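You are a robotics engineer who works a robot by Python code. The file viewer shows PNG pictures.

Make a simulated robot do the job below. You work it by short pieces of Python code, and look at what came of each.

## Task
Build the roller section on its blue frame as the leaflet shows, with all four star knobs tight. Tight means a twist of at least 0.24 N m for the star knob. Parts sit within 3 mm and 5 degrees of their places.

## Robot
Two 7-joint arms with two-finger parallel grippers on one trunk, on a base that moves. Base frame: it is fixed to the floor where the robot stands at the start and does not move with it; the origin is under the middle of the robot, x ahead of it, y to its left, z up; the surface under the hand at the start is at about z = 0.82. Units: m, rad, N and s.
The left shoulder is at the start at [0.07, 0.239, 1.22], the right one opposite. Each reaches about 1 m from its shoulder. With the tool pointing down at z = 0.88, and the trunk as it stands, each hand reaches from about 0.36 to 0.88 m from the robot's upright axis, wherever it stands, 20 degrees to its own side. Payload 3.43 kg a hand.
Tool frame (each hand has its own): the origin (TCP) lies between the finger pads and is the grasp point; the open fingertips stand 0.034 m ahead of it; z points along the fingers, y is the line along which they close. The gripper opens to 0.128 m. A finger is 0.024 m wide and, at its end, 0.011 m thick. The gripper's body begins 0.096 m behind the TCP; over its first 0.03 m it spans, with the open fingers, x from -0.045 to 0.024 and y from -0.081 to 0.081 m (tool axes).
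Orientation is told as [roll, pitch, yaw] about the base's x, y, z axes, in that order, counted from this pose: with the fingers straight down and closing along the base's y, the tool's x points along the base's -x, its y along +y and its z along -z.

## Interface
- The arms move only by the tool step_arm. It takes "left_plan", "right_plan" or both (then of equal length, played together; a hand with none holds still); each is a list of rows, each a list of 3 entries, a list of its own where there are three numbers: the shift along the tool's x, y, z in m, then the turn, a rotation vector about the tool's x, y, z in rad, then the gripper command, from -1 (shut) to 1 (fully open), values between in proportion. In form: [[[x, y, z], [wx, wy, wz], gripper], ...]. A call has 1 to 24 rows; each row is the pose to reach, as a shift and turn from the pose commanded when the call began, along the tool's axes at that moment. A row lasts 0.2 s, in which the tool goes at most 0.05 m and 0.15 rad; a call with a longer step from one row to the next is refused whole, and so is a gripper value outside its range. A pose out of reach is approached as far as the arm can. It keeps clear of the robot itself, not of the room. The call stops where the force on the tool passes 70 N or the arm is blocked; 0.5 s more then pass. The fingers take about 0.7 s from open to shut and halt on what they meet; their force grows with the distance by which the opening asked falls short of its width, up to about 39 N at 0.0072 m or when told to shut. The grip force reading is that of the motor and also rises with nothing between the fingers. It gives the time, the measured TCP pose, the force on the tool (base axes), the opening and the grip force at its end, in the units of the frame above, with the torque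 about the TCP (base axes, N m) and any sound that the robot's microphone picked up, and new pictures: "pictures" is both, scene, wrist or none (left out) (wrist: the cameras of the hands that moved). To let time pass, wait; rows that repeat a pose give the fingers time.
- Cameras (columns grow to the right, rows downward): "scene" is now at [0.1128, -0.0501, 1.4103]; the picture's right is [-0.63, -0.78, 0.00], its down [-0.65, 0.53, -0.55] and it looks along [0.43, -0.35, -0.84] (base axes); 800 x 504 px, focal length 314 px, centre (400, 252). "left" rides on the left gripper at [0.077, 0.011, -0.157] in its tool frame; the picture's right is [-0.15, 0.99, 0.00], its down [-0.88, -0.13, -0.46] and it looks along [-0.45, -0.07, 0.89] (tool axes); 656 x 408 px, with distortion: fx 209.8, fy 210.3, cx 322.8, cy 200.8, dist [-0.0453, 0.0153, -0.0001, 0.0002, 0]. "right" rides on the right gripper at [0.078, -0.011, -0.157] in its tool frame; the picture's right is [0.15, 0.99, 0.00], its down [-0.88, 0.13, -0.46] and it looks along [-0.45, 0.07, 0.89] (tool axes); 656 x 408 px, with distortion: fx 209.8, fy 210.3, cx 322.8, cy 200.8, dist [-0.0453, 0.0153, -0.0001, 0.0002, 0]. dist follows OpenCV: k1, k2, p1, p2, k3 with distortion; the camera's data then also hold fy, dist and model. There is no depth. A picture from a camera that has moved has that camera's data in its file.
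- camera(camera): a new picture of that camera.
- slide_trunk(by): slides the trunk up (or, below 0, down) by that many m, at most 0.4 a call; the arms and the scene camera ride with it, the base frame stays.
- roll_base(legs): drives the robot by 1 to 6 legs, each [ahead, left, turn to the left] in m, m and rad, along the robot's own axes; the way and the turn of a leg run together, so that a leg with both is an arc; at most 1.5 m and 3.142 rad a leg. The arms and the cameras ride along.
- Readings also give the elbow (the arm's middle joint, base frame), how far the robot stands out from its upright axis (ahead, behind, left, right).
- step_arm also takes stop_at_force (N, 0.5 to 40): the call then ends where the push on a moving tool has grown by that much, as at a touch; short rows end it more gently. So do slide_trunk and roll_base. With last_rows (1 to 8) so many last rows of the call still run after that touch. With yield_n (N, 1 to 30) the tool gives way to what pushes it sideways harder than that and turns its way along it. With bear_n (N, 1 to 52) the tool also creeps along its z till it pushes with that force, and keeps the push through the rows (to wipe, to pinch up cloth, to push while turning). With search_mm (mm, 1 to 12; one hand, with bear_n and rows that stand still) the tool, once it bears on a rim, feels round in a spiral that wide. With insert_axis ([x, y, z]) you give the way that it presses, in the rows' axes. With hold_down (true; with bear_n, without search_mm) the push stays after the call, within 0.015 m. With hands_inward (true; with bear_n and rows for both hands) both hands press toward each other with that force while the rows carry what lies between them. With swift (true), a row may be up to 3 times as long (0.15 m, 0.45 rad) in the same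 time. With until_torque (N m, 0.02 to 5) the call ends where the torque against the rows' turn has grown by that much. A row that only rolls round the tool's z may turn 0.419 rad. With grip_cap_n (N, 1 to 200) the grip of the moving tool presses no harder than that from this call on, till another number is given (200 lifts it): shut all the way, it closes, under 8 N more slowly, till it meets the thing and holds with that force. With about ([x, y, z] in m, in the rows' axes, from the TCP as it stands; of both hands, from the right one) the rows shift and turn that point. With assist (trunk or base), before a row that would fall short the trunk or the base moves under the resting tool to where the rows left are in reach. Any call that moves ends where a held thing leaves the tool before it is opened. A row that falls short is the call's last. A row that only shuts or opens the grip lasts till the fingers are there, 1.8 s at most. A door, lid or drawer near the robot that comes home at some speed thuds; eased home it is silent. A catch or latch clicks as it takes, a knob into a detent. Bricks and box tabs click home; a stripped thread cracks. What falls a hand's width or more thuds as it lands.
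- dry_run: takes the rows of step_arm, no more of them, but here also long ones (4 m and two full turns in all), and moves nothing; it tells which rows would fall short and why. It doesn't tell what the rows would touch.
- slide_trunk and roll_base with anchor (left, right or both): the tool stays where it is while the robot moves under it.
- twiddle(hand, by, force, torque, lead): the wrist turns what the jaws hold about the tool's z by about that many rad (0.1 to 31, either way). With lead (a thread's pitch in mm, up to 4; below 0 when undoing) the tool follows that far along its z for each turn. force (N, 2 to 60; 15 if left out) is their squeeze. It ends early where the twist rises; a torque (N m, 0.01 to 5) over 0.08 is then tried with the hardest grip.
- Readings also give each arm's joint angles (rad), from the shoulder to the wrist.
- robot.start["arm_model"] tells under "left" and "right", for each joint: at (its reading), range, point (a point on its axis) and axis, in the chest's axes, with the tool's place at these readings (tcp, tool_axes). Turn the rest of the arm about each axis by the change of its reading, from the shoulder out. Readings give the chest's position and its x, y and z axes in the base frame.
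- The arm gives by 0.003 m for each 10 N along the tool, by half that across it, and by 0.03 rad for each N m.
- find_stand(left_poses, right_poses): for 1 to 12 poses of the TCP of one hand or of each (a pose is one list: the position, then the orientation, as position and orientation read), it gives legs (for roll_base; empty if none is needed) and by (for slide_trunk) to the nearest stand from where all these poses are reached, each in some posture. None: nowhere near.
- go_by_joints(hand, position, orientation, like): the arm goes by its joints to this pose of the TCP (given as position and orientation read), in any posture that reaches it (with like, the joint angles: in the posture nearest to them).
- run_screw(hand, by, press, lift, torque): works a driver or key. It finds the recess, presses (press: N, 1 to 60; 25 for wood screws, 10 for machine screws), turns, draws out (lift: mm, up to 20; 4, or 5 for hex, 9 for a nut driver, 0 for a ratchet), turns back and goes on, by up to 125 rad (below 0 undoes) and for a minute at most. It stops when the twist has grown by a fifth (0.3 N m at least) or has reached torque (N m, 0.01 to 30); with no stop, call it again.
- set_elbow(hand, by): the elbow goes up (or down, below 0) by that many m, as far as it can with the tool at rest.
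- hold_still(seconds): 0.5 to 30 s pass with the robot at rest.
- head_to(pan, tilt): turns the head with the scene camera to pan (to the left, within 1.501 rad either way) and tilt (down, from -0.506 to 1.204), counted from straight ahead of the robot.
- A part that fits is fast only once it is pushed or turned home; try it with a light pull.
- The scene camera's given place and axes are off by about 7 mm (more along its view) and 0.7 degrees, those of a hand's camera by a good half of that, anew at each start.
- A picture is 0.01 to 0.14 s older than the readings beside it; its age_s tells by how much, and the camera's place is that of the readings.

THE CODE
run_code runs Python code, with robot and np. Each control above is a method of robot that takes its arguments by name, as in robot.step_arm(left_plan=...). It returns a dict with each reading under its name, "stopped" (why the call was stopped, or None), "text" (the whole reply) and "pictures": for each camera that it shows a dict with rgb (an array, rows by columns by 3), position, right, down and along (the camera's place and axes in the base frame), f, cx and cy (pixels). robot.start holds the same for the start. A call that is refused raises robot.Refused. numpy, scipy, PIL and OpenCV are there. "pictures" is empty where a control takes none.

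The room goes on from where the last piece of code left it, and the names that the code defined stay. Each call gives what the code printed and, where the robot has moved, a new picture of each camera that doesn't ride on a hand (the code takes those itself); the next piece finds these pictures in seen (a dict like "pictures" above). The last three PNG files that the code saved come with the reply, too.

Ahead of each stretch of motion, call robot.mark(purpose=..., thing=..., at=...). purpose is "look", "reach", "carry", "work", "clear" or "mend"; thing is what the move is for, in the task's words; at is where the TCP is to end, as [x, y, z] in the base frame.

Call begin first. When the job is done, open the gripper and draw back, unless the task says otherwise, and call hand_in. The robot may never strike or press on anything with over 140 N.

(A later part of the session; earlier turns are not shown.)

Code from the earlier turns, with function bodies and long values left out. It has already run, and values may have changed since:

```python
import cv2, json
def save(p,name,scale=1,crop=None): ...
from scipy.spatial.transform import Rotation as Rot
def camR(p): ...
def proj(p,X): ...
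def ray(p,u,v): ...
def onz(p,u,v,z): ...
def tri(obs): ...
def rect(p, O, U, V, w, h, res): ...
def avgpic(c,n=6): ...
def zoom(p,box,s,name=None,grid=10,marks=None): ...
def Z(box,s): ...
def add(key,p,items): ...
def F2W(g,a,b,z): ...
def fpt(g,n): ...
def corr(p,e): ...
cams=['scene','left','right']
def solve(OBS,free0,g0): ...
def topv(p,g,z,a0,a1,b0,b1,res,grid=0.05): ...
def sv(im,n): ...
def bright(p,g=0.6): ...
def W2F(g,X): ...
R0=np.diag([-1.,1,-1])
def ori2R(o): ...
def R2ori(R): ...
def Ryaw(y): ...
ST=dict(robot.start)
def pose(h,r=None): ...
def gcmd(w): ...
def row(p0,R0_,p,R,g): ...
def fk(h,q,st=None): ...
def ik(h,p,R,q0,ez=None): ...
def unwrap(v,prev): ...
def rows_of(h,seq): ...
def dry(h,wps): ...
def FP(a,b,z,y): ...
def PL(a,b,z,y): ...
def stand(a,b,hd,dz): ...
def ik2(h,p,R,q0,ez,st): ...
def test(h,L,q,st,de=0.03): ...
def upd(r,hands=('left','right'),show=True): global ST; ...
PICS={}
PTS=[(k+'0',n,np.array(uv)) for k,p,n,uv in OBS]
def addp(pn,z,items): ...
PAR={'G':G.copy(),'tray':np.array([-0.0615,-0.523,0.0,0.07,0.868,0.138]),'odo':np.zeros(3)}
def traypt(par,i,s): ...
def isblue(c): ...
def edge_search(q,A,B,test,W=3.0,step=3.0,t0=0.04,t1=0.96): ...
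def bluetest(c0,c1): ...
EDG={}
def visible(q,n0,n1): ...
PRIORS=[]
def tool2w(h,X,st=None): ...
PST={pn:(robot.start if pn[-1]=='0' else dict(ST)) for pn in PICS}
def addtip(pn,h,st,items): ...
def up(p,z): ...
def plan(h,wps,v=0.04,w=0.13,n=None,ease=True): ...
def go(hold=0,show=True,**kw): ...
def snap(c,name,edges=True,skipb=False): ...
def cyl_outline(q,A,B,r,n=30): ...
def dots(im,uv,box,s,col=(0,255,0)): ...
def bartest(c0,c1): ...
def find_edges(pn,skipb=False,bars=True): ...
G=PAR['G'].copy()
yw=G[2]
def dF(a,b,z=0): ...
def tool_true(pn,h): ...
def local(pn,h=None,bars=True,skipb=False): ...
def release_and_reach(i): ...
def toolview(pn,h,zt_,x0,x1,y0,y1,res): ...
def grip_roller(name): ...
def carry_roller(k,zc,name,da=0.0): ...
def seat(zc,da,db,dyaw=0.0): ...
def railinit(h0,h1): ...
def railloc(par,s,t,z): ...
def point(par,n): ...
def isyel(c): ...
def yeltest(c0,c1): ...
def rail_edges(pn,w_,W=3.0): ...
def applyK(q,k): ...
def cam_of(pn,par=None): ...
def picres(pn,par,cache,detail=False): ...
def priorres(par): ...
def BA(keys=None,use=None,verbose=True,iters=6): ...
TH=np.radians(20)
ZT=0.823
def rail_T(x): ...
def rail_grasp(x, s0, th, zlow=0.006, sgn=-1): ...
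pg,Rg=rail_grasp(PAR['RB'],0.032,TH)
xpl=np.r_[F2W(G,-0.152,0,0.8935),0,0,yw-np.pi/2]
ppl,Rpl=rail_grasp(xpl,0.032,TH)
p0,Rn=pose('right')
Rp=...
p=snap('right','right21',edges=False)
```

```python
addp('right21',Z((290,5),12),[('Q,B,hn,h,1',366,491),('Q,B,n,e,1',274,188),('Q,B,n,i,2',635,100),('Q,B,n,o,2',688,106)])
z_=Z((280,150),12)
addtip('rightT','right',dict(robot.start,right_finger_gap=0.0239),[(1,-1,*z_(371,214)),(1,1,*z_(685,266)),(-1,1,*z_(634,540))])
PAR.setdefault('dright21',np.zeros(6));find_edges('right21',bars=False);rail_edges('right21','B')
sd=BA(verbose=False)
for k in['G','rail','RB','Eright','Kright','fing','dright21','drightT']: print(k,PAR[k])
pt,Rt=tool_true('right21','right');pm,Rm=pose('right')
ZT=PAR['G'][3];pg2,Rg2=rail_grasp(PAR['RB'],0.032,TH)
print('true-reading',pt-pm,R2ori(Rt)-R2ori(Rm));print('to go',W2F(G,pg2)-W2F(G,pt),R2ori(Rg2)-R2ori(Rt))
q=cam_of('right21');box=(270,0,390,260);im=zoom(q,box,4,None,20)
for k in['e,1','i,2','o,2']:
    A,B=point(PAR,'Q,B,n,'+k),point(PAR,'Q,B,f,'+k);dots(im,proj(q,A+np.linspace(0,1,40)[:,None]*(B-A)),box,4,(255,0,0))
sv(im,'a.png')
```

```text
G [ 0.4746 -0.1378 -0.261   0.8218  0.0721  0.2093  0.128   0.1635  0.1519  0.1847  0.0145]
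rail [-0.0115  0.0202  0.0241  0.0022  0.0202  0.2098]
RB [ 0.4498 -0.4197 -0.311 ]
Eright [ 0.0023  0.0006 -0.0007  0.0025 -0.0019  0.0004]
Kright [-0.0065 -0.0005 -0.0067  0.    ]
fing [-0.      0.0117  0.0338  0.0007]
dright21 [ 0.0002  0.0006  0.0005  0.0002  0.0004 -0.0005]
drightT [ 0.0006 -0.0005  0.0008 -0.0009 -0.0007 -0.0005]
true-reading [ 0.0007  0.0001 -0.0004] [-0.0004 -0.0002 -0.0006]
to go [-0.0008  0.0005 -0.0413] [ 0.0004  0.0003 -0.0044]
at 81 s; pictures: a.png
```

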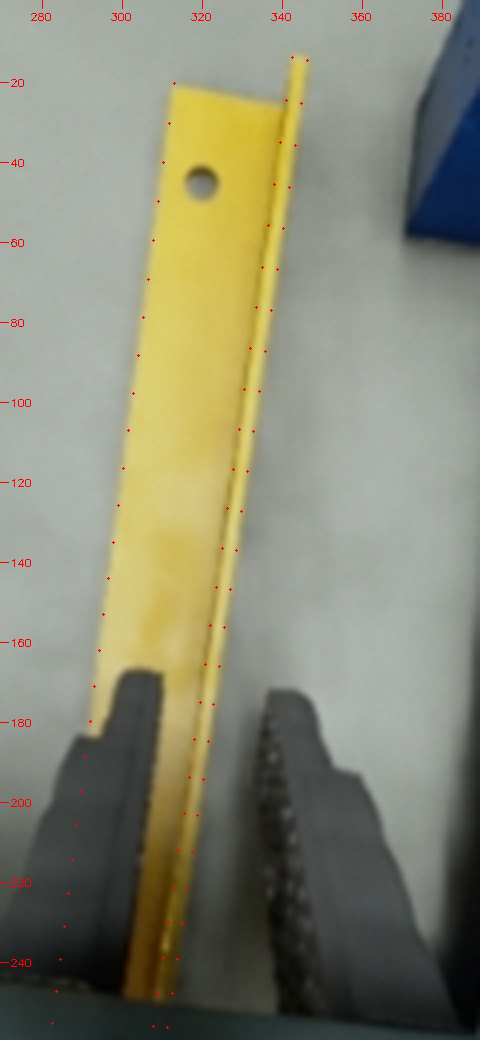

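```python
def corrected(h,pn,pg,Rg):
    """reading-space target for a true target, from the fit of picture pn"""
    pt,Rt=tool_true(pn,h);pm,Rm=pose(h,PST[pn]);return pg+(pm-pt),Rg@Rt.T@Rm
p1,R1=corrected('right','right21',pg2,Rg2)
r=go(right=plan('right',[dict(p=p1,R=R1,v=0.012)]))
print('err',np.array(ST['right_position'])-p1)
snap('right','right22',edges=False)
if np.linalg.norm(ST['right_force'])<4:
    r=go(right=[[[0,0,0],[0,0,0],-1.0]]);p=snap('right','right23',edges=False);save(p,'r.png',2)
```

```text
t 82.2 stopped: None
  right F [ 0.03   -0.2563  0.8643] ori [-0.002, 0.352, -0.316] f [0.2, 0.0, -0.5] tq [-0.04, 0.03, -0.01] gap 0.0239 gf 0.1 elb [-0.076 -0.537  1.162] q [ 1.09  0.51 -1.52  1.57 -1.68  1.54 -2.04]
  extra {"right joints allow a turn about the tool's z of": [5.061, -0.873]}
err [ 0.0001 -0.0009  0.0001]
t 82.7 stopped: None
  right F [ 0.0298 -0.2561  0.8642] ori [-0.001, 0.354, -0.314] f [-0.7, 0.0, 0.8] tq [0.01, -0.02, 0.03] gap 0.0036 gf 38.9 elb [-0.074 -0.538  1.16 ] q [ 1.09  0.51 -1.52  1.57 -1.68  1.54 -2.04]
  extra {'left_mean force': [-0.12, 0.03, 0.0], 'right_mean force': [0.13, -0.01, 0.13], "right joints allow a turn about the tool's z of": [5.061, -0.873]}
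at 83 s; pictures: scene, r.png
```

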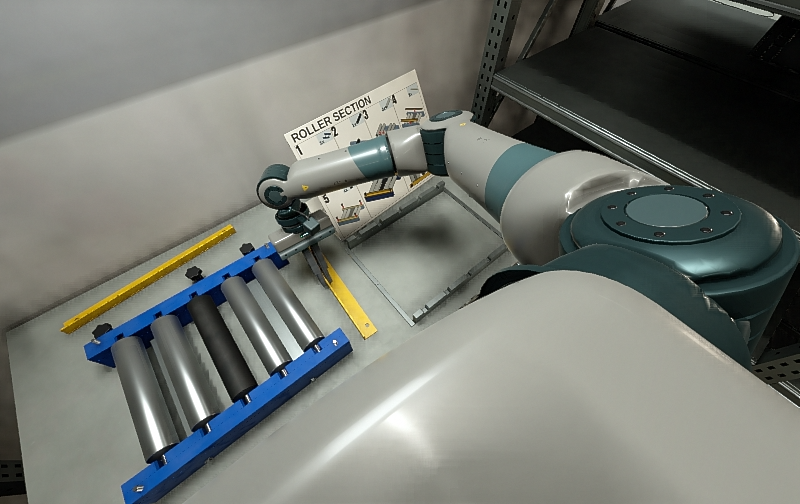

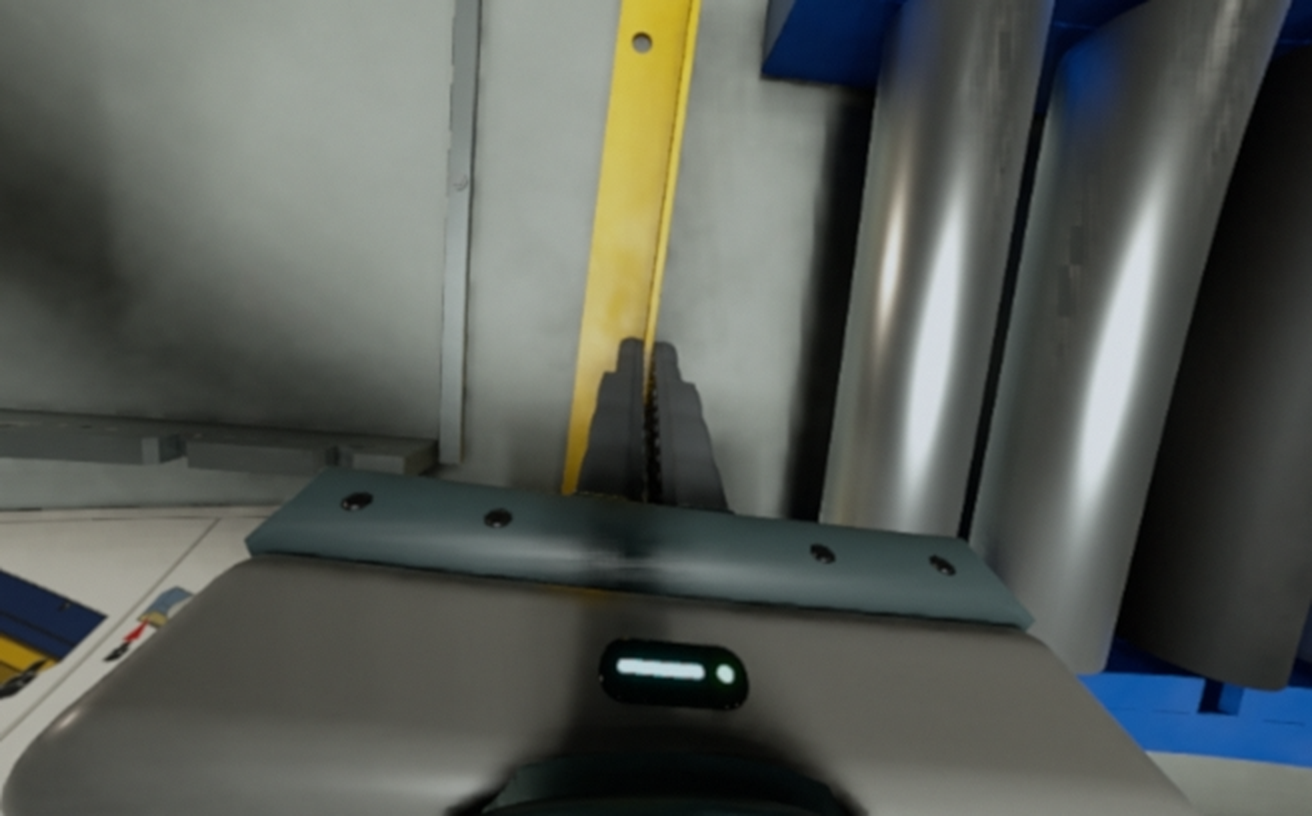

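```python
def hole_px(pn,uv0,rad=9):
    im=PICS[pn][1]['rgb'].astype(float);u0,v0=int(round(uv0[0])),int(round(uv0[1]))
    sub=im[max(0,v0-rad):v0+rad+1,u0-rad:u0+rad+1];y=(sub[...,0]+sub[...,1])/2-sub[...,2]
    ref=np.percentile(y,75);w=np.clip(1-y/ref,0,1);w[w<0.35]=0;w=np.minimum(w/0.7,1)
    vv,uu=np.mgrid[max(0,v0-rad):v0+rad+1,u0-rad:u0+rad+1];return np.array([(w*uu).sum(),(w*vv).sum()])/w.sum(),w.sum()
print(hole_px('right23',(320.5,21)))
robot.mark(purpose='carry',thing='yellow rail',at=ppl.tolist())
p0,Rn=pose('right')
r=go(right=plan('right',[dict(p=p0+[0,0,0.02],v=0.012),dict(p=p0+[0,0,0.115],v=0.03)]))
p=snap('right','right24',edges=False);save(p,'r.png',2);print(hole_px('right24',(320.5,21)))
```

```text
(array([320.4727,  21.2754]), np.float64(74.14824797843666))
t 84.7 stopped: None
  right F [ 0.0268 -0.2556  0.9766] ori [-0.003, 0.354, -0.315] f [0.7, -0.3, -1.9] tq [0.05, 0.04, 0.0] gap 0.0036 gf 39.3 elb [-0.061 -0.554  1.216] q [ 1.22  0.55 -1.44  1.74 -1.54  1.68 -1.91]
  extra {"right joints allow a turn about the tool's z of": [4.887, -1.047]}
(array([320.7444,  21.494 ]), np.float64(72.2931492299522))
at 85 s; pictures: scene, r.png
```

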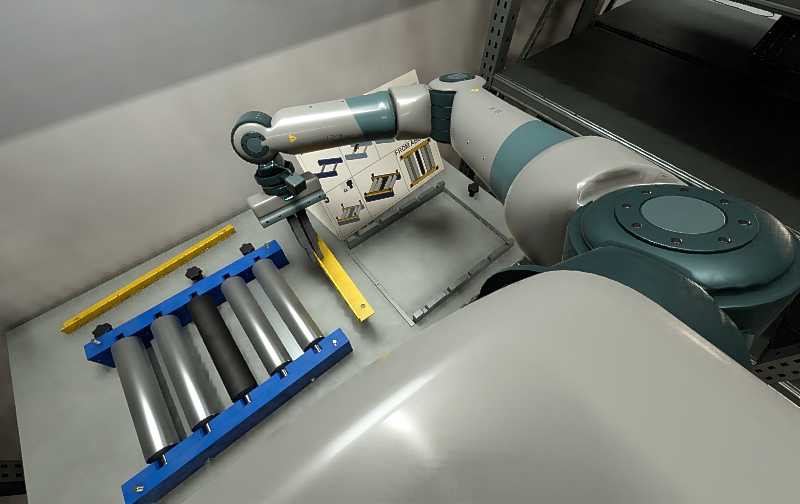

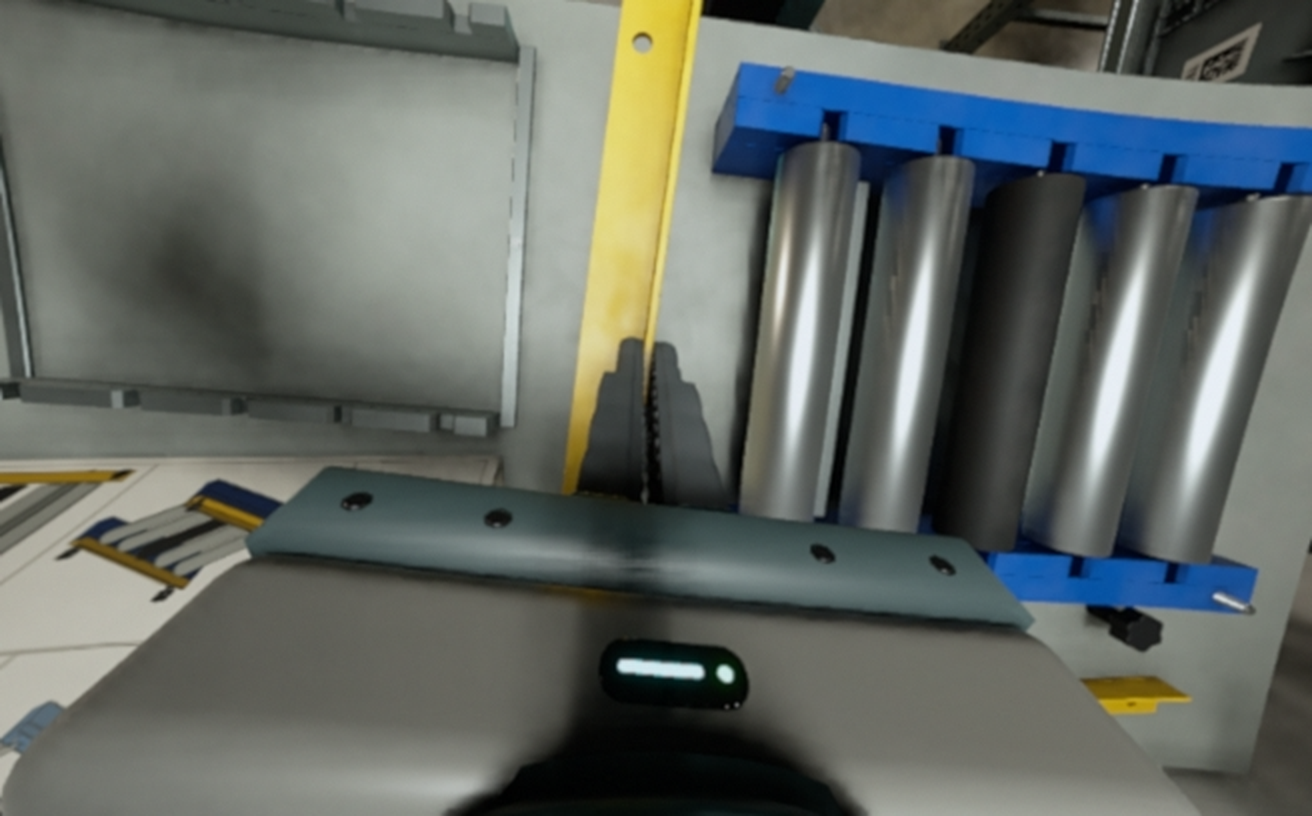

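```python
PAR['rail'][3]=0.004;PRIORS.append(lambda par:(par['rail'][3]-0.004)/0.0003)
RB0=PAR['RB'].copy()
PTS.append(('right23','Q,B,hn,h,1',hole_px('right23',(320.5,21))[0]));PAR.setdefault('dright23',np.zeros(6))
for it in range(2):
    find_edges('right23',bars=False);rail_edges('right23','B');BA(keys=['dright23','RB'],use=['right23'],verbose=it==1)
pt,Rt=tool_true('right23','right');O,Rr=np.r_[PAR['RB'][:2],PAR['G'][3]],Rot.from_euler('z',PAR['RB'][2]).as_matrix()
INH=(Rt.T@(O-pt),Rt.T@Rr);print('rail in hand',INH[0],Rot.from_matrix(INH[1]).as_euler('xyz'))
PAR['RB']=RB0;PTS.pop();EDG['right23']=[]
G=PAR['G'].copy();yw=G[2];ZB=G[3]+G[4];print('beam top',ZB)
def tool_for(O,Rr,inh): Rt=Rr@inh[1].T;return O-Rt@inh[0],Rt
RN=Rot.from_euler('z',yw-np.pi/2).as_matrix()
ph,Rh=tool_for(F2W(G,-G[8],0,ZB+0.0145+0.005),RN,INH);print(W2F(G,ph),R2ori(Rh))
p0,Rn=pose('right');Rz=lambda a:Rot.from_euler('z',a).as_matrix()
W=[dict(p=F2W(G,-0.02,-0.15,0.985),R=Rz(-0.35)@Rn,r=0.05),dict(p=up(ph,0.985),R=Rh,r=0.02),dict(p=ph,v=0.012)]
Rp=plan('right',W,w=0.12);print(len(Rp))
for rw in Rp:
    pp=p0+Rn@np.array(rw[0]);RR=Rn@Rot.from_rotvec(rw[1]).as_matrix();O=pp+RR@INH[0];u=RR@INH[1][:,0]
    print(W2F(G,O+0.21*u).round(3),W2F(G,O-0.21*u).round(3))
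print(robot.dry_run(right_plan=Rp)['text'])
```

```text
right23 pts 1 0.17 edges 147 0.07 [-0.3 -0.4 -0.2  0.2 -1.4 -1.1]
RB [ 0.4511 -0.4197 -0.3142] +- [0.8 0.7 3.5]
cost 23.87975476531711
rail in hand [-0.0359 -0.0209  0.0322] [3.1408 0.3541 3.1412]
beam top 0.8938267534196012
[-0.131   0.0225  0.956 ] [ 0.0007  0.3541 -1.8319]
16
[ 0.248 -0.285  0.935] [-0.17  -0.241  0.935]
[ 0.229 -0.278  0.938] [-0.182 -0.192  0.938]
[ 0.205 -0.27   0.94 ] [-0.194 -0.136  0.94 ]
[ 0.179 -0.268  0.942] [-0.201 -0.089  0.942]
[ 0.151 -0.269  0.942] [-0.205 -0.046  0.942]
[ 0.122 -0.272  0.943] [-0.205 -0.008  0.942]
[ 0.09  -0.273  0.943] [-0.203  0.027  0.942]
[ 0.057 -0.271  0.943] [-0.2    0.061  0.942]
[ 0.022 -0.267  0.943] [-0.194  0.093  0.942]
[-0.015 -0.26   0.942] [-0.187  0.123  0.942]
[-0.053 -0.25   0.942] [-0.178  0.15   0.942]
[-0.091 -0.237  0.942] [-0.168  0.176  0.942]
[-0.13  -0.221  0.942] [-0.158  0.198  0.942]
[-0.152 -0.21   0.929] [-0.152  0.21   0.929]
[-0.152 -0.21   0.919] [-0.152  0.21   0.919]
[-0.152 -0.21   0.913] [-0.152  0.21   0.913]
every row is in reach
at 85 s; pictures: scene
```

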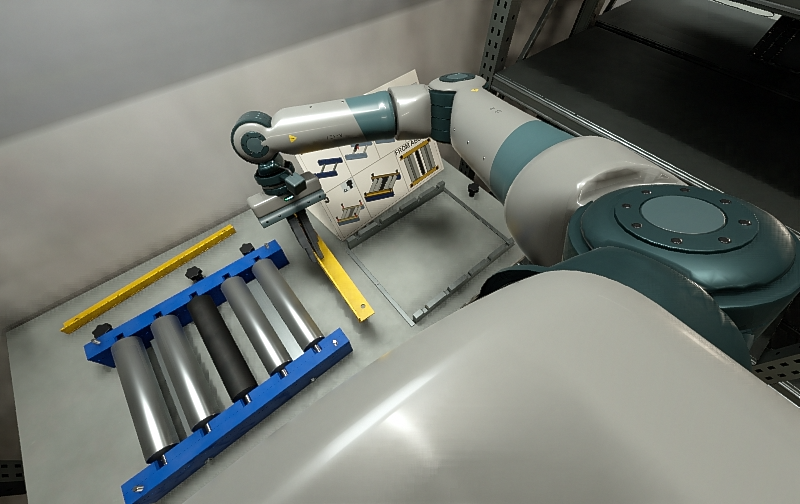

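```python
W[-1]['p']=ph+[0,0,0.002];Rp=plan('right',W,w=0.12)
r=go(right=Rp)
for c in cams: snap(c,c+'25',edges=False)
save(PICS['right25'][1],'r.png',2)
sv(np.hstack([zoom(PICS['scene25'][1],(105,445,175,504),10,None,grid=10),zoom(PICS['scene25'][1],(295,310,365,369),10,None,grid=10)]),'a.png')
sv(np.hstack([zoom(PICS['right25'][1],(285,0,365,70),9,None,grid=10),zoom(PICS['left25'][1],(525,20,605,90),9,None,grid=10)]),'b.png')
```

```text
t 88.3 stopped: None
  right F [-0.1307  0.0214  0.9581] ori [0.004, 0.355, -1.826] f [-0.2, 0.0, -2.5] tq [0.05, -0.04, 0.03] gap 0.0036 gf 39.4 elb [-0.068 -0.385  1.099] q [ 0.96  0.13 -1.48  2.12 -2.21  1.54  0.28]
  extra {"right joints allow a turn about the tool's z of": [3.142, -4.712]}
at 88 s; pictures: scene, r.png, a.png, b.png
```

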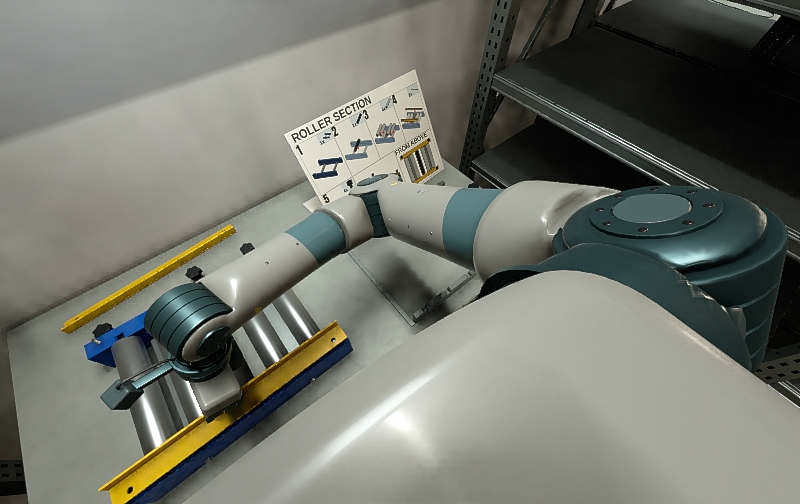

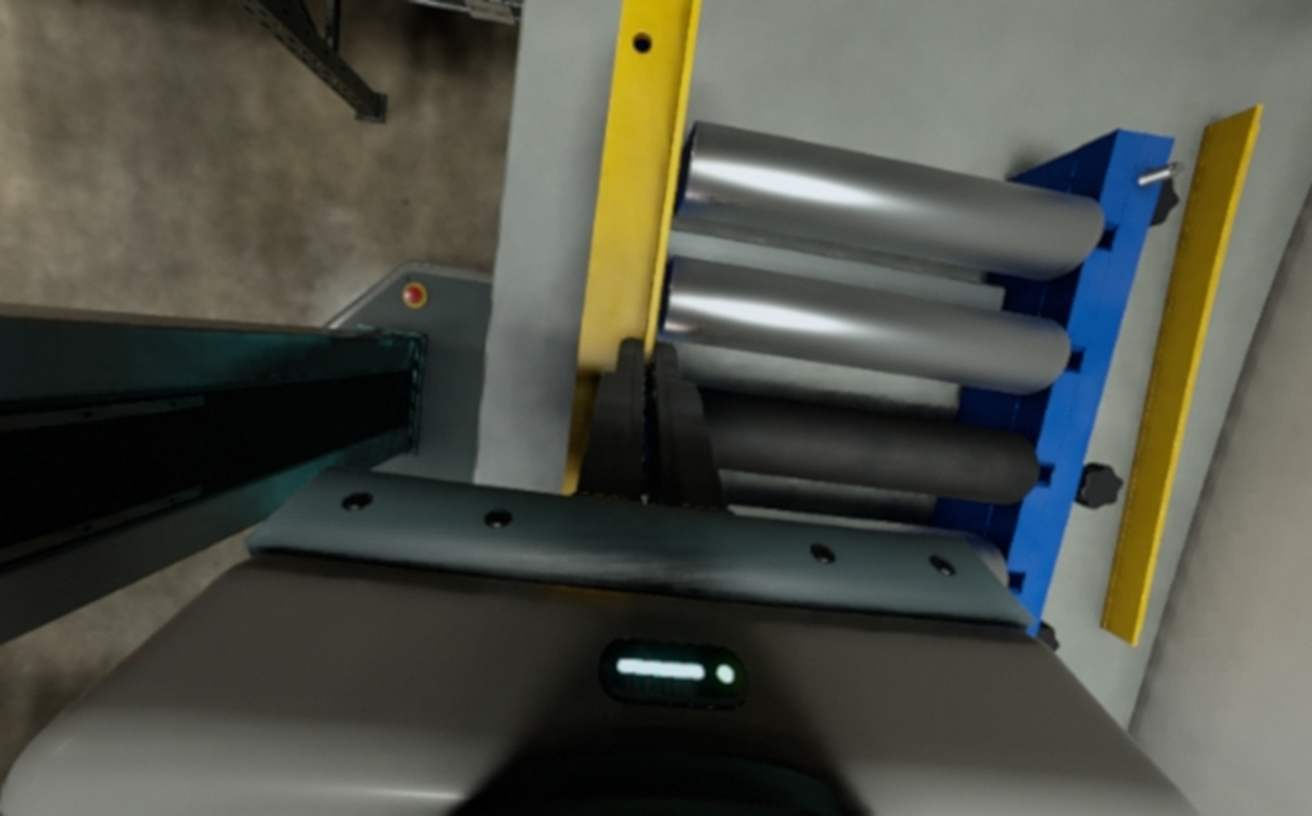

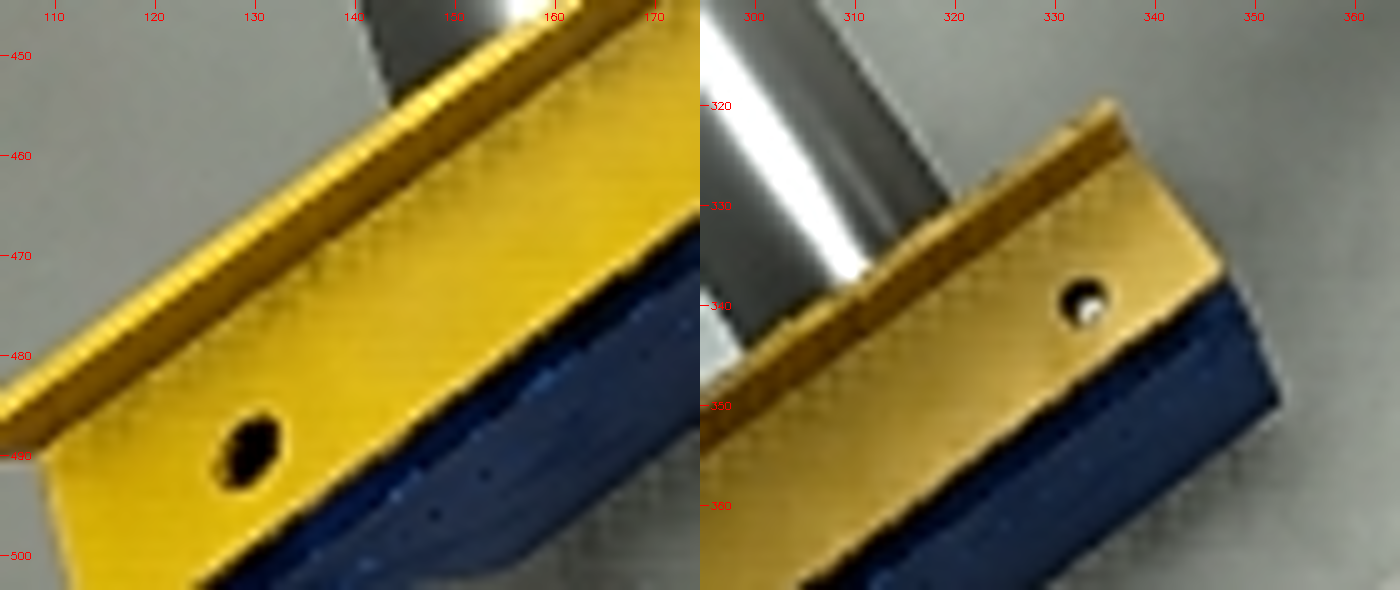

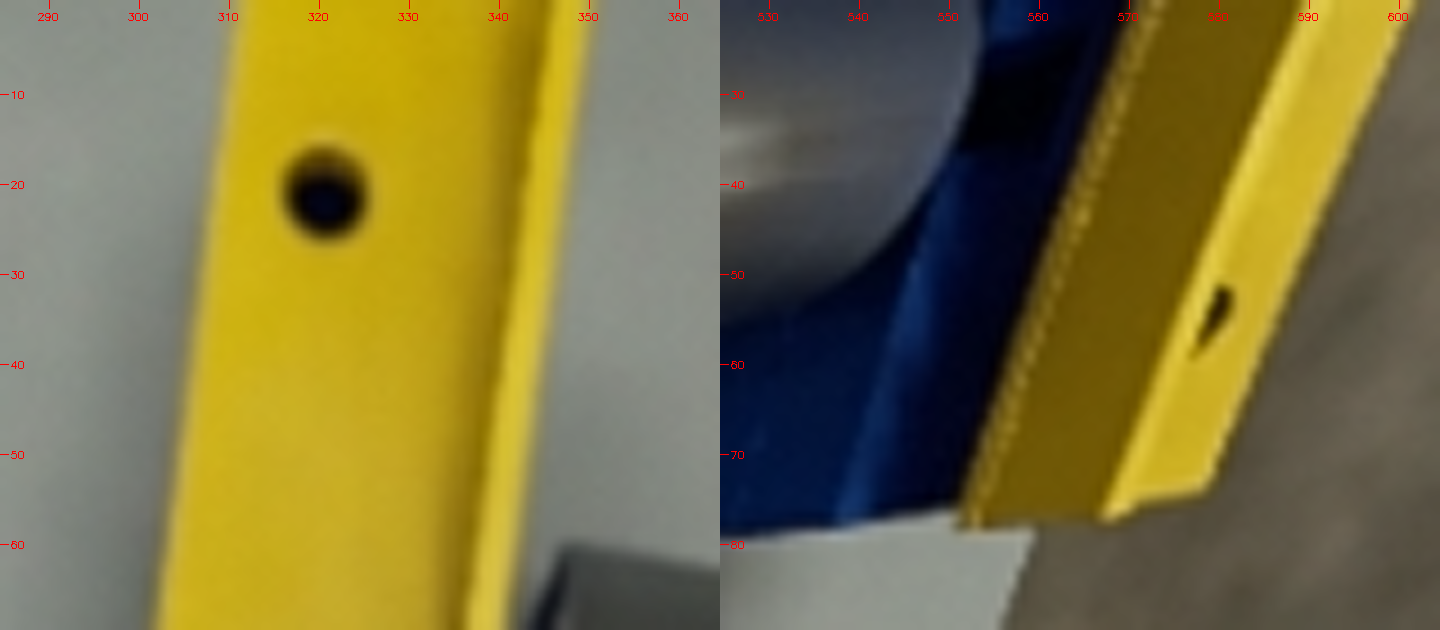

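```python
def gray(pn): return cv2.cvtColor(PICS[pn][1]['rgb'],cv2.COLOR_RGB2GRAY)
FIX={}
_point4=point
def point(par,n):
    return FIX[n] if n in FIX else _point4(par,n)
def tie(ref,pn,boxes,z=0.86,maxn=40):
    """static corners tracked from picture ref into pn, as fixed points"""
    g0,g1=gray(ref),gray(pn);m=np.zeros_like(g0)
    for x0,y0,x1,y1 in boxes: m[y0:y1,x0:x1]=255
    c=cv2.goodFeaturesToTrack(g0,150,0.02,6,mask=m)
    g1=np.clip(g1*(g0[m>0].mean()/g1[m>0].mean()),0,255).astype(np.uint8)
    c1,st_,er=cv2.calcOpticalFlowPyrLK(g0,g1,c,None,winSize=(11,11),maxLevel=1)
    q=cam_of(ref);q1=cam_of(pn);c=c[:,0];c1=c1[:,0]
    X=np.array([onz(q,u,v,z) for u,v in c]);d=c1-proj(q1,X)
    ok=(st_[:,0]>0)&(er[:,0]<7);med=np.median(d[ok],0);ok&=np.linalg.norm(d-med,axis=1)<0.8
    print('tie',pn,ok.sum(),'shift',med,d[ok].std(0))
    PTS[:]=[x for x in PTS if not(x[0]==pn and x[1] in FIX)]
    for i in np.where(ok)[0][:maxn]:
        n='Z%d'%len(FIX);FIX[n]=X[i];PTS.append((pn,n,c1[i].astype(float)))
for pn in['scene21','left21','scene25','left25','right25']: PAR.setdefault('d'+pn,np.zeros(6))
local('scene21',bars=False);local('left21',bars=False)
tie('scene21','scene25',[(0,200,420,504),(280,60,440,170)])
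tie('left21','left25',[(230,0,540,200)])
pm,Rm=pose('right');O=pm+Rm@INH[0];PAR['RC']=np.r_[O,Rot.from_matrix(Rm@INH[1]).as_euler('xyz')]
def railrep(w_='C'):
    x=PAR['R'+w_];out=[]
    for s in['hn','hf']:
        X=W2F(PAR['G'],point(PAR,'Q,%s,%s,h,0'%(w_,s)));e=X-[np.sign(X[0])*PAR['G'][8],np.sign(X[1])*PAR['G'][9],ZB+PAR['G'][10]]
        print(s,'at b=%+.3f'%X[1],'off stud top (a,b,z) mm',(e*1000).round(1));out.append(e)
    print('euler',x[3:]-[0,0,PAR['G'][2]]);return out
railrep()
addp('scene25',Z((105,445),10),[('Q,C,hn,h,1',248,452),('Q,C,n,i,1',45,465)])
addp('scene25',Z((295-70,310),10),[('Q,C,hf,h,1',1085,302),('Q,C,f,e,1',1226,266),('Q,C,f,i,1',1131,147),('NRob',1285,400)])
addp('left25',Z((525-80,20),9),[('Q,C,n,o,0',953,531),('Q,C,n,o,2',1099,523),('Q,C,n,e,1',1207,492)])
PTS.append(('right25','Q,C,hn,h,1',hole_px('right25',(320.5,21))[0]));print(PTS[-1])
for it in range(2):
    for pn in['scene25','left25','right25']:
        find_edges(pn,bars=False);rail_edges(pn,'A')
        if it: rail_edges(pn,'C')
    sd=BA(keys=['RC','dscene25','dleft25','dright25'],use=['scene25','left25','right25'],verbose=it==1)
railrep();pt,Rt=tool_true('right25','right');print('by hand:',W2F(G,pt+Rt@INH[0]),Rot.from_matrix(Rt@INH[1]).as_euler('xyz')-[0,0,yw])
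```

```text
scene21 pts 0  edges 293 0.14 [-0.3  0.1  0.1  0.5  0.2  1. ]
cost 31.930451513665812
left21 pts 0  edges 66 0.13 [-0.1  0.1 -0.4 -0.3 -0.4 -1.2]
cost 22.757480081216777
tie scene25 23 shift [ 0.1709 -0.4303] [0.1378 0.1168]
tie left25 64 shift [-0.3768  0.3099] [0.2299 0.2251]
hn at b=+0.183 off stud top (a,b,z) mm [-0.3 -1.2  7.2]
hf at b=-0.186 off stud top (a,b,z) mm [ 1.4 -1.2  6.9]
euler [ 0.0031  0.0009 -1.566 ]
('right25', 'Q,C,hn,h,1', array([320.698 ,  21.4561]))
scene25 pts 29 0.32 edges 237 0.2 [ 1.   0.8  0.4 -0.3  1.7 -0.1]
left25 pts 43 0.24 edges 138 0.12 [-0.7  0.1  0.  -1.5 -1.9 -2.2]
right25 pts 1 0.36 edges 363 0.12 [-5.6 -0.7  0.4 -0.6 -7.5 -0.6]
RC [ 0.3262 -0.0969  0.9136  0.0003 -0.     -1.827 ] +- [ 0.3  0.3  0.8 13.   4.2  1.5]
cost 128.470972813129
hn at b=+0.186 off stud top (a,b,z) mm [-2.9  1.2  5.2]
hf at b=-0.184 off stud top (a,b,z) mm [-1.1  1.2  5.2]
euler [ 0.0003 -0.     -1.566 ]
by hand: [-0.1552 -0.001   0.9145] [ 0.0105  0.0025 -1.5657]
at 88 s; pictures: none, as the robot has not moved
```

```python
def ov(pn,box,s,names,col=(255,0,0)):
    q=cam_of(pn);return zoom(q,box,s,None,10,proj(q,np.array([point(PAR,n) for n in names])))
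N=['NLs1','NLs0','NRs1','NRs0','NLit','NLot','NRit','NRot'];Q=['Q,C,hn,h,1','Q,C,hf,h,1','Q,C,n,o,0','Q,C,n,o,2','Q,C,n,e,1','Q,C,f,e,1','Q,C,f,o,2','Q,C,n,i,1']
sv(np.vstack([np.hstack([ov('scene21',(110,469,150,504),14,N),ov('scene21',(315,322,355,357),14,N)]),np.hstack([ov('scene25',(110,469,150,504),14,Q+N[:1]),ov('scene25',(315,322,355,357),14,Q+N[2:3])])]),'a.png')
sv(np.hstack([ov('left21',(530,40,595,90),11,N),ov('left25',(530,40,595,90),11,Q+N[4:5])]),'b.png')
q=cam_of('right25');box=(440,30,656,340);im=zoom(q,box,4,None,20)
for a,b,e in EDG['right25']:
    dots(im,proj(q,point(PAR,a)+e[:,:1]*(point(PAR,b)-point(PAR,a))),box,4,(255,0,0))
dots(im,proj(q,np.array([point(PAR,n) for n in['FLs0','FLs1']+['S,F,%d,%s,e'%(k,s) for k in(-1,0,1,2) for s in 'lr']])),box,4)
sv(im,'c.png')
```

```text
at 88 s; pictures: a.png, b.png, c.png
```

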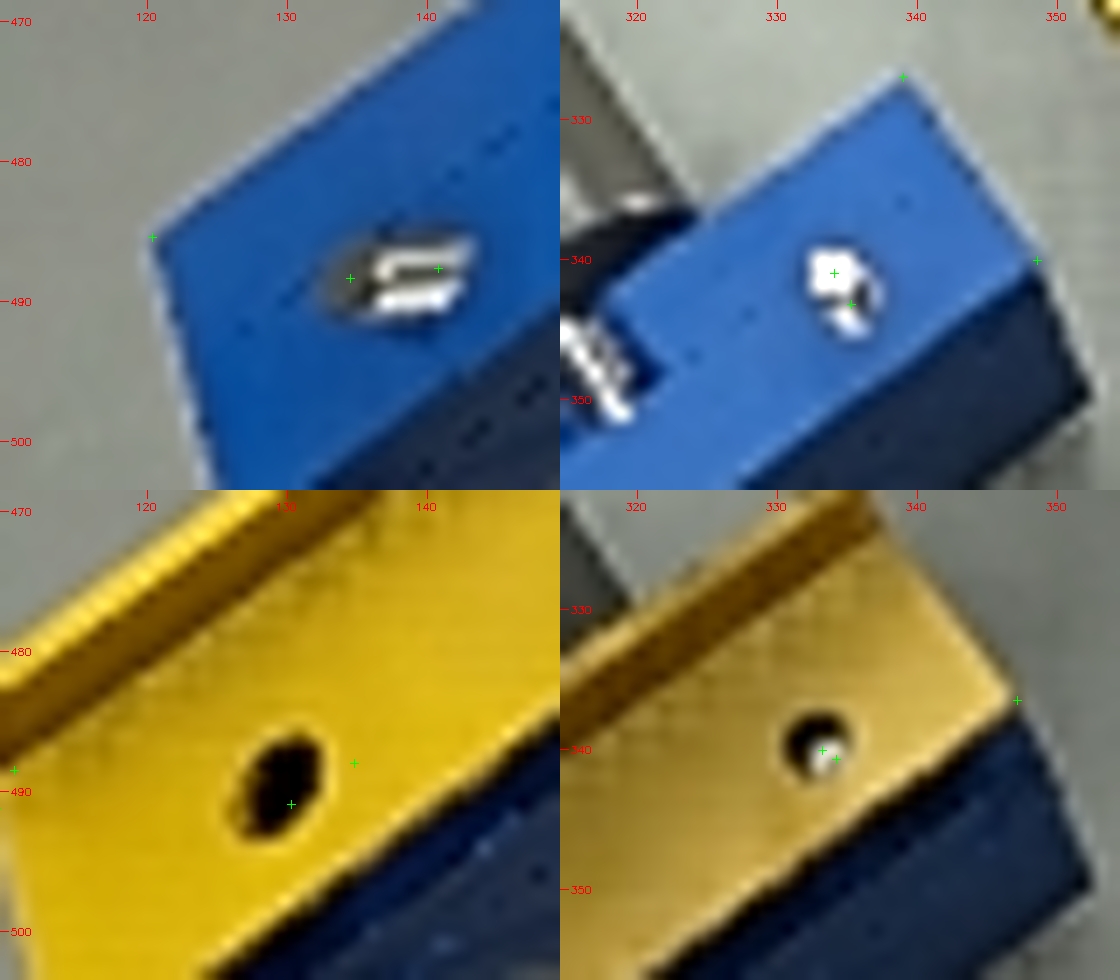

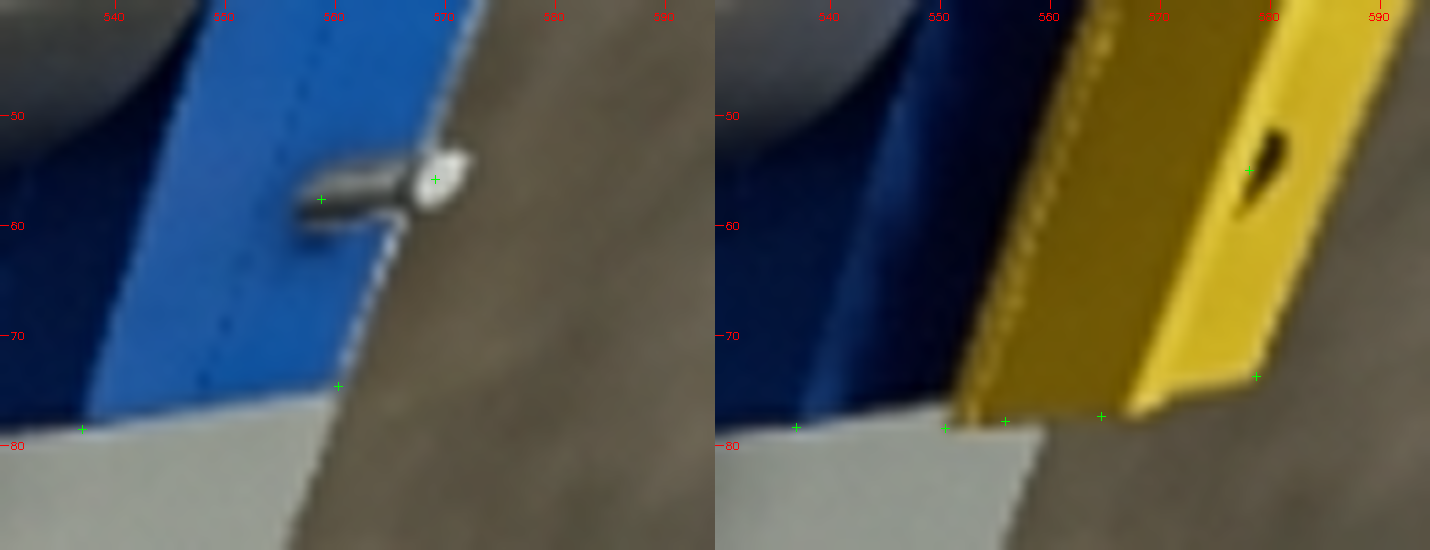

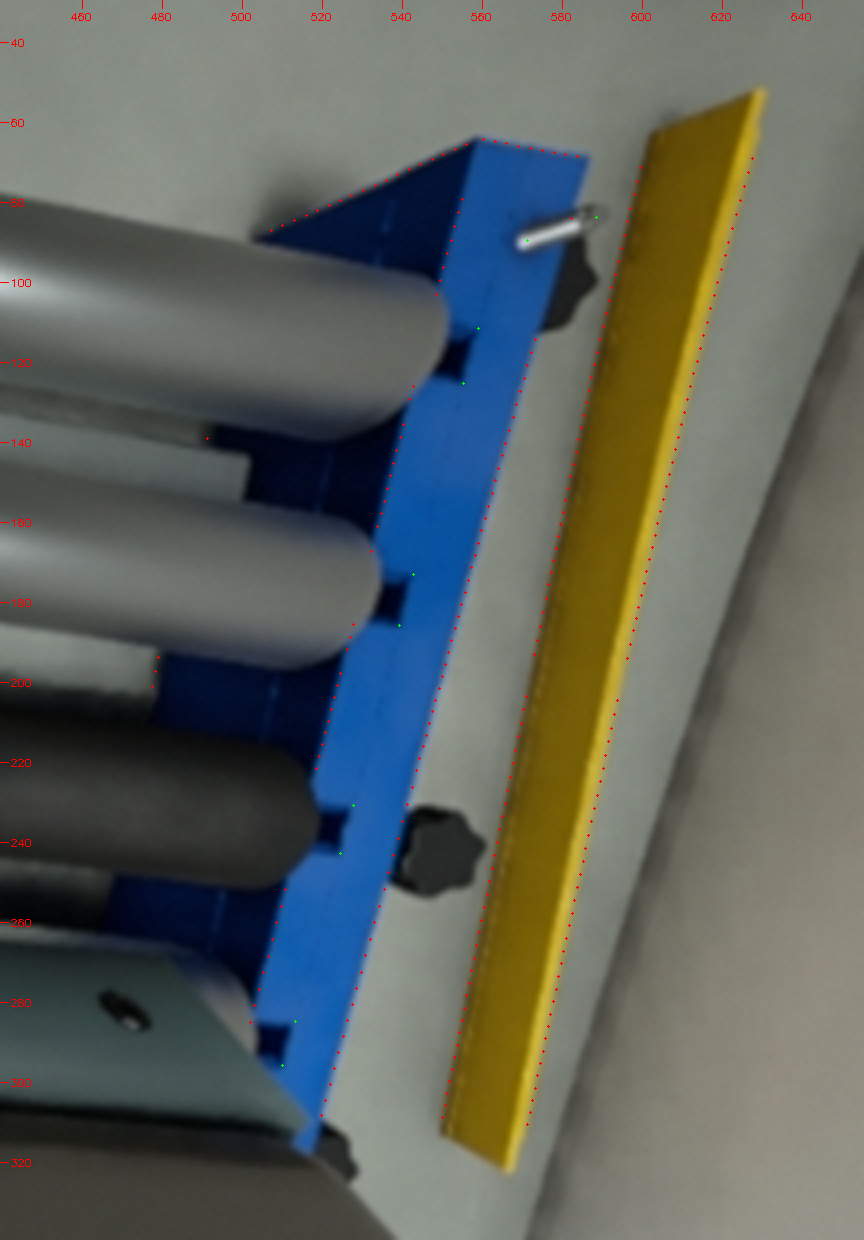

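```python
qs,ql=cam_of('scene25'),cam_of('left25')
hL,hR=np.array([129.4,489.6]),np.array([332.9,339.7])
# bias of the model at the studs (observed - model) in scene21 / left21
bL=np.array([134.5,488.3])-proj(cam_of('scene21'),point(PAR,'NLs1'))[0];bR=np.array([333.8,340.9])-proj(cam_of('scene21'),point(PAR,'NRs1'))[0]
bl=np.array([560.1,75.3])-proj(cam_of('left21'),point(PAR,'NLot'))[0];print(bL,bR,bl)
for h in[0.006,0.008,0.009,0.010,0.011,0.012,0.014]:
    z=ZB+0.0145+h;A=W2F(G,onz(qs,*(hL-bL),z))-[-G[8],G[9],z];B=W2F(G,onz(qs,*(hR-bR),z))-[-G[8],-G[9],z]
    C=W2F(G,onz(ql,*(np.array([578.7,74.2])-bl),z))-[-G[7],G[5],z]
    print(h,'scene L',(A[:2]*1000).round(1),'scene R',(B[:2]*1000).round(1),'left cam corner',(C[:2]*1000).round(1))
print('tool',W2F(G,ST['right_position']))
```

```text
[-0.0243 -0.1245] [-0.2972 -0.1192] [-0.1779  0.6466]
0.006 scene L [0.8 3.6] scene R [0.7 0.9] left cam corner [-6.5  1.6]
0.008 scene L [0.  2.5] scene R [-0.1  0.9] left cam corner [-4.3  1.5]
0.009 scene L [-0.4  1.9] scene R [-0.5  1. ] left cam corner [-3.2  1.4]
0.01 scene L [-0.7  1.4] scene R [-0.9  1. ] left cam corner [-2.1  1.3]
0.011 scene L [-1.1  0.8] scene R [-1.2  1.1] left cam corner [-1.   1.2]
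0.012 scene L [-1.5  0.2] scene R [-1.6  1.1] left cam corner [0.  1.1]
0.014 scene L [-2.3 -0.9] scene R [-2.4  1.2] left cam corner [2.2 1. ]
tool [-0.1307  0.0214  0.9581]
at 88 s; pictures: none, as the robot has not moved
```

```python
p0,Rn=pose('right');p1=p0+dF(0.0012,-0.001);PH25=p0.copy()
Rp=plan('right',[dict(p=p1-[0,0,0.002],v=0.002),dict(p=p1-[0,0,0.024],v=0.002)],ease=False);print(len(Rp))
r=go(right=Rp,stop_at_force=2.0);print('went down',p0[2]-ST['right_position'][2])
def look_near(tag):
    for c in cams: snap(c,c+tag,edges=False)
    sv(np.hstack([zoom(PICS['scene'+tag][1],(105,445,175,504),10,None,grid=10),zoom(PICS['scene'+tag][1],(295,310,365,369),10,None,grid=10)]),'a.png')
    sv(np.hstack([zoom(PICS['right'+tag][1],(285,0,365,70),9,None,grid=10),zoom(PICS['left'+tag][1],(525,20,605,90),9,None,grid=10)]),'b.png')
look_near('26')
```

```text
13
t 90.1 stopped: stopped in row 6 (right hand): the force on the tool changed by as much as was asked; the commanded pose now lies on the row's line, as far along as the tool got
  right F [-0.1287  0.0222  0.953 ] ori [0.002, 0.356, -1.828] f [-1.1, 0.5, -3.2] tq [0.13, -0.04, -0.13] gap 0.0036 gf 39.0 elb [-0.069 -0.385  1.095] q [ 0.95  0.13 -1.48  2.11 -2.22  1.52  0.27]
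  extra {"right joints allow a turn about the tool's z of": [3.142, -4.712], 'stopped in row 6 (right hand)': "the force on the tool changed by as much as was asked; the commanded pose now lies on the row's line, as far along as the tool got"}
went down 0.005099999999999993
at 90 s; pictures: scene, a.png, b.png
```

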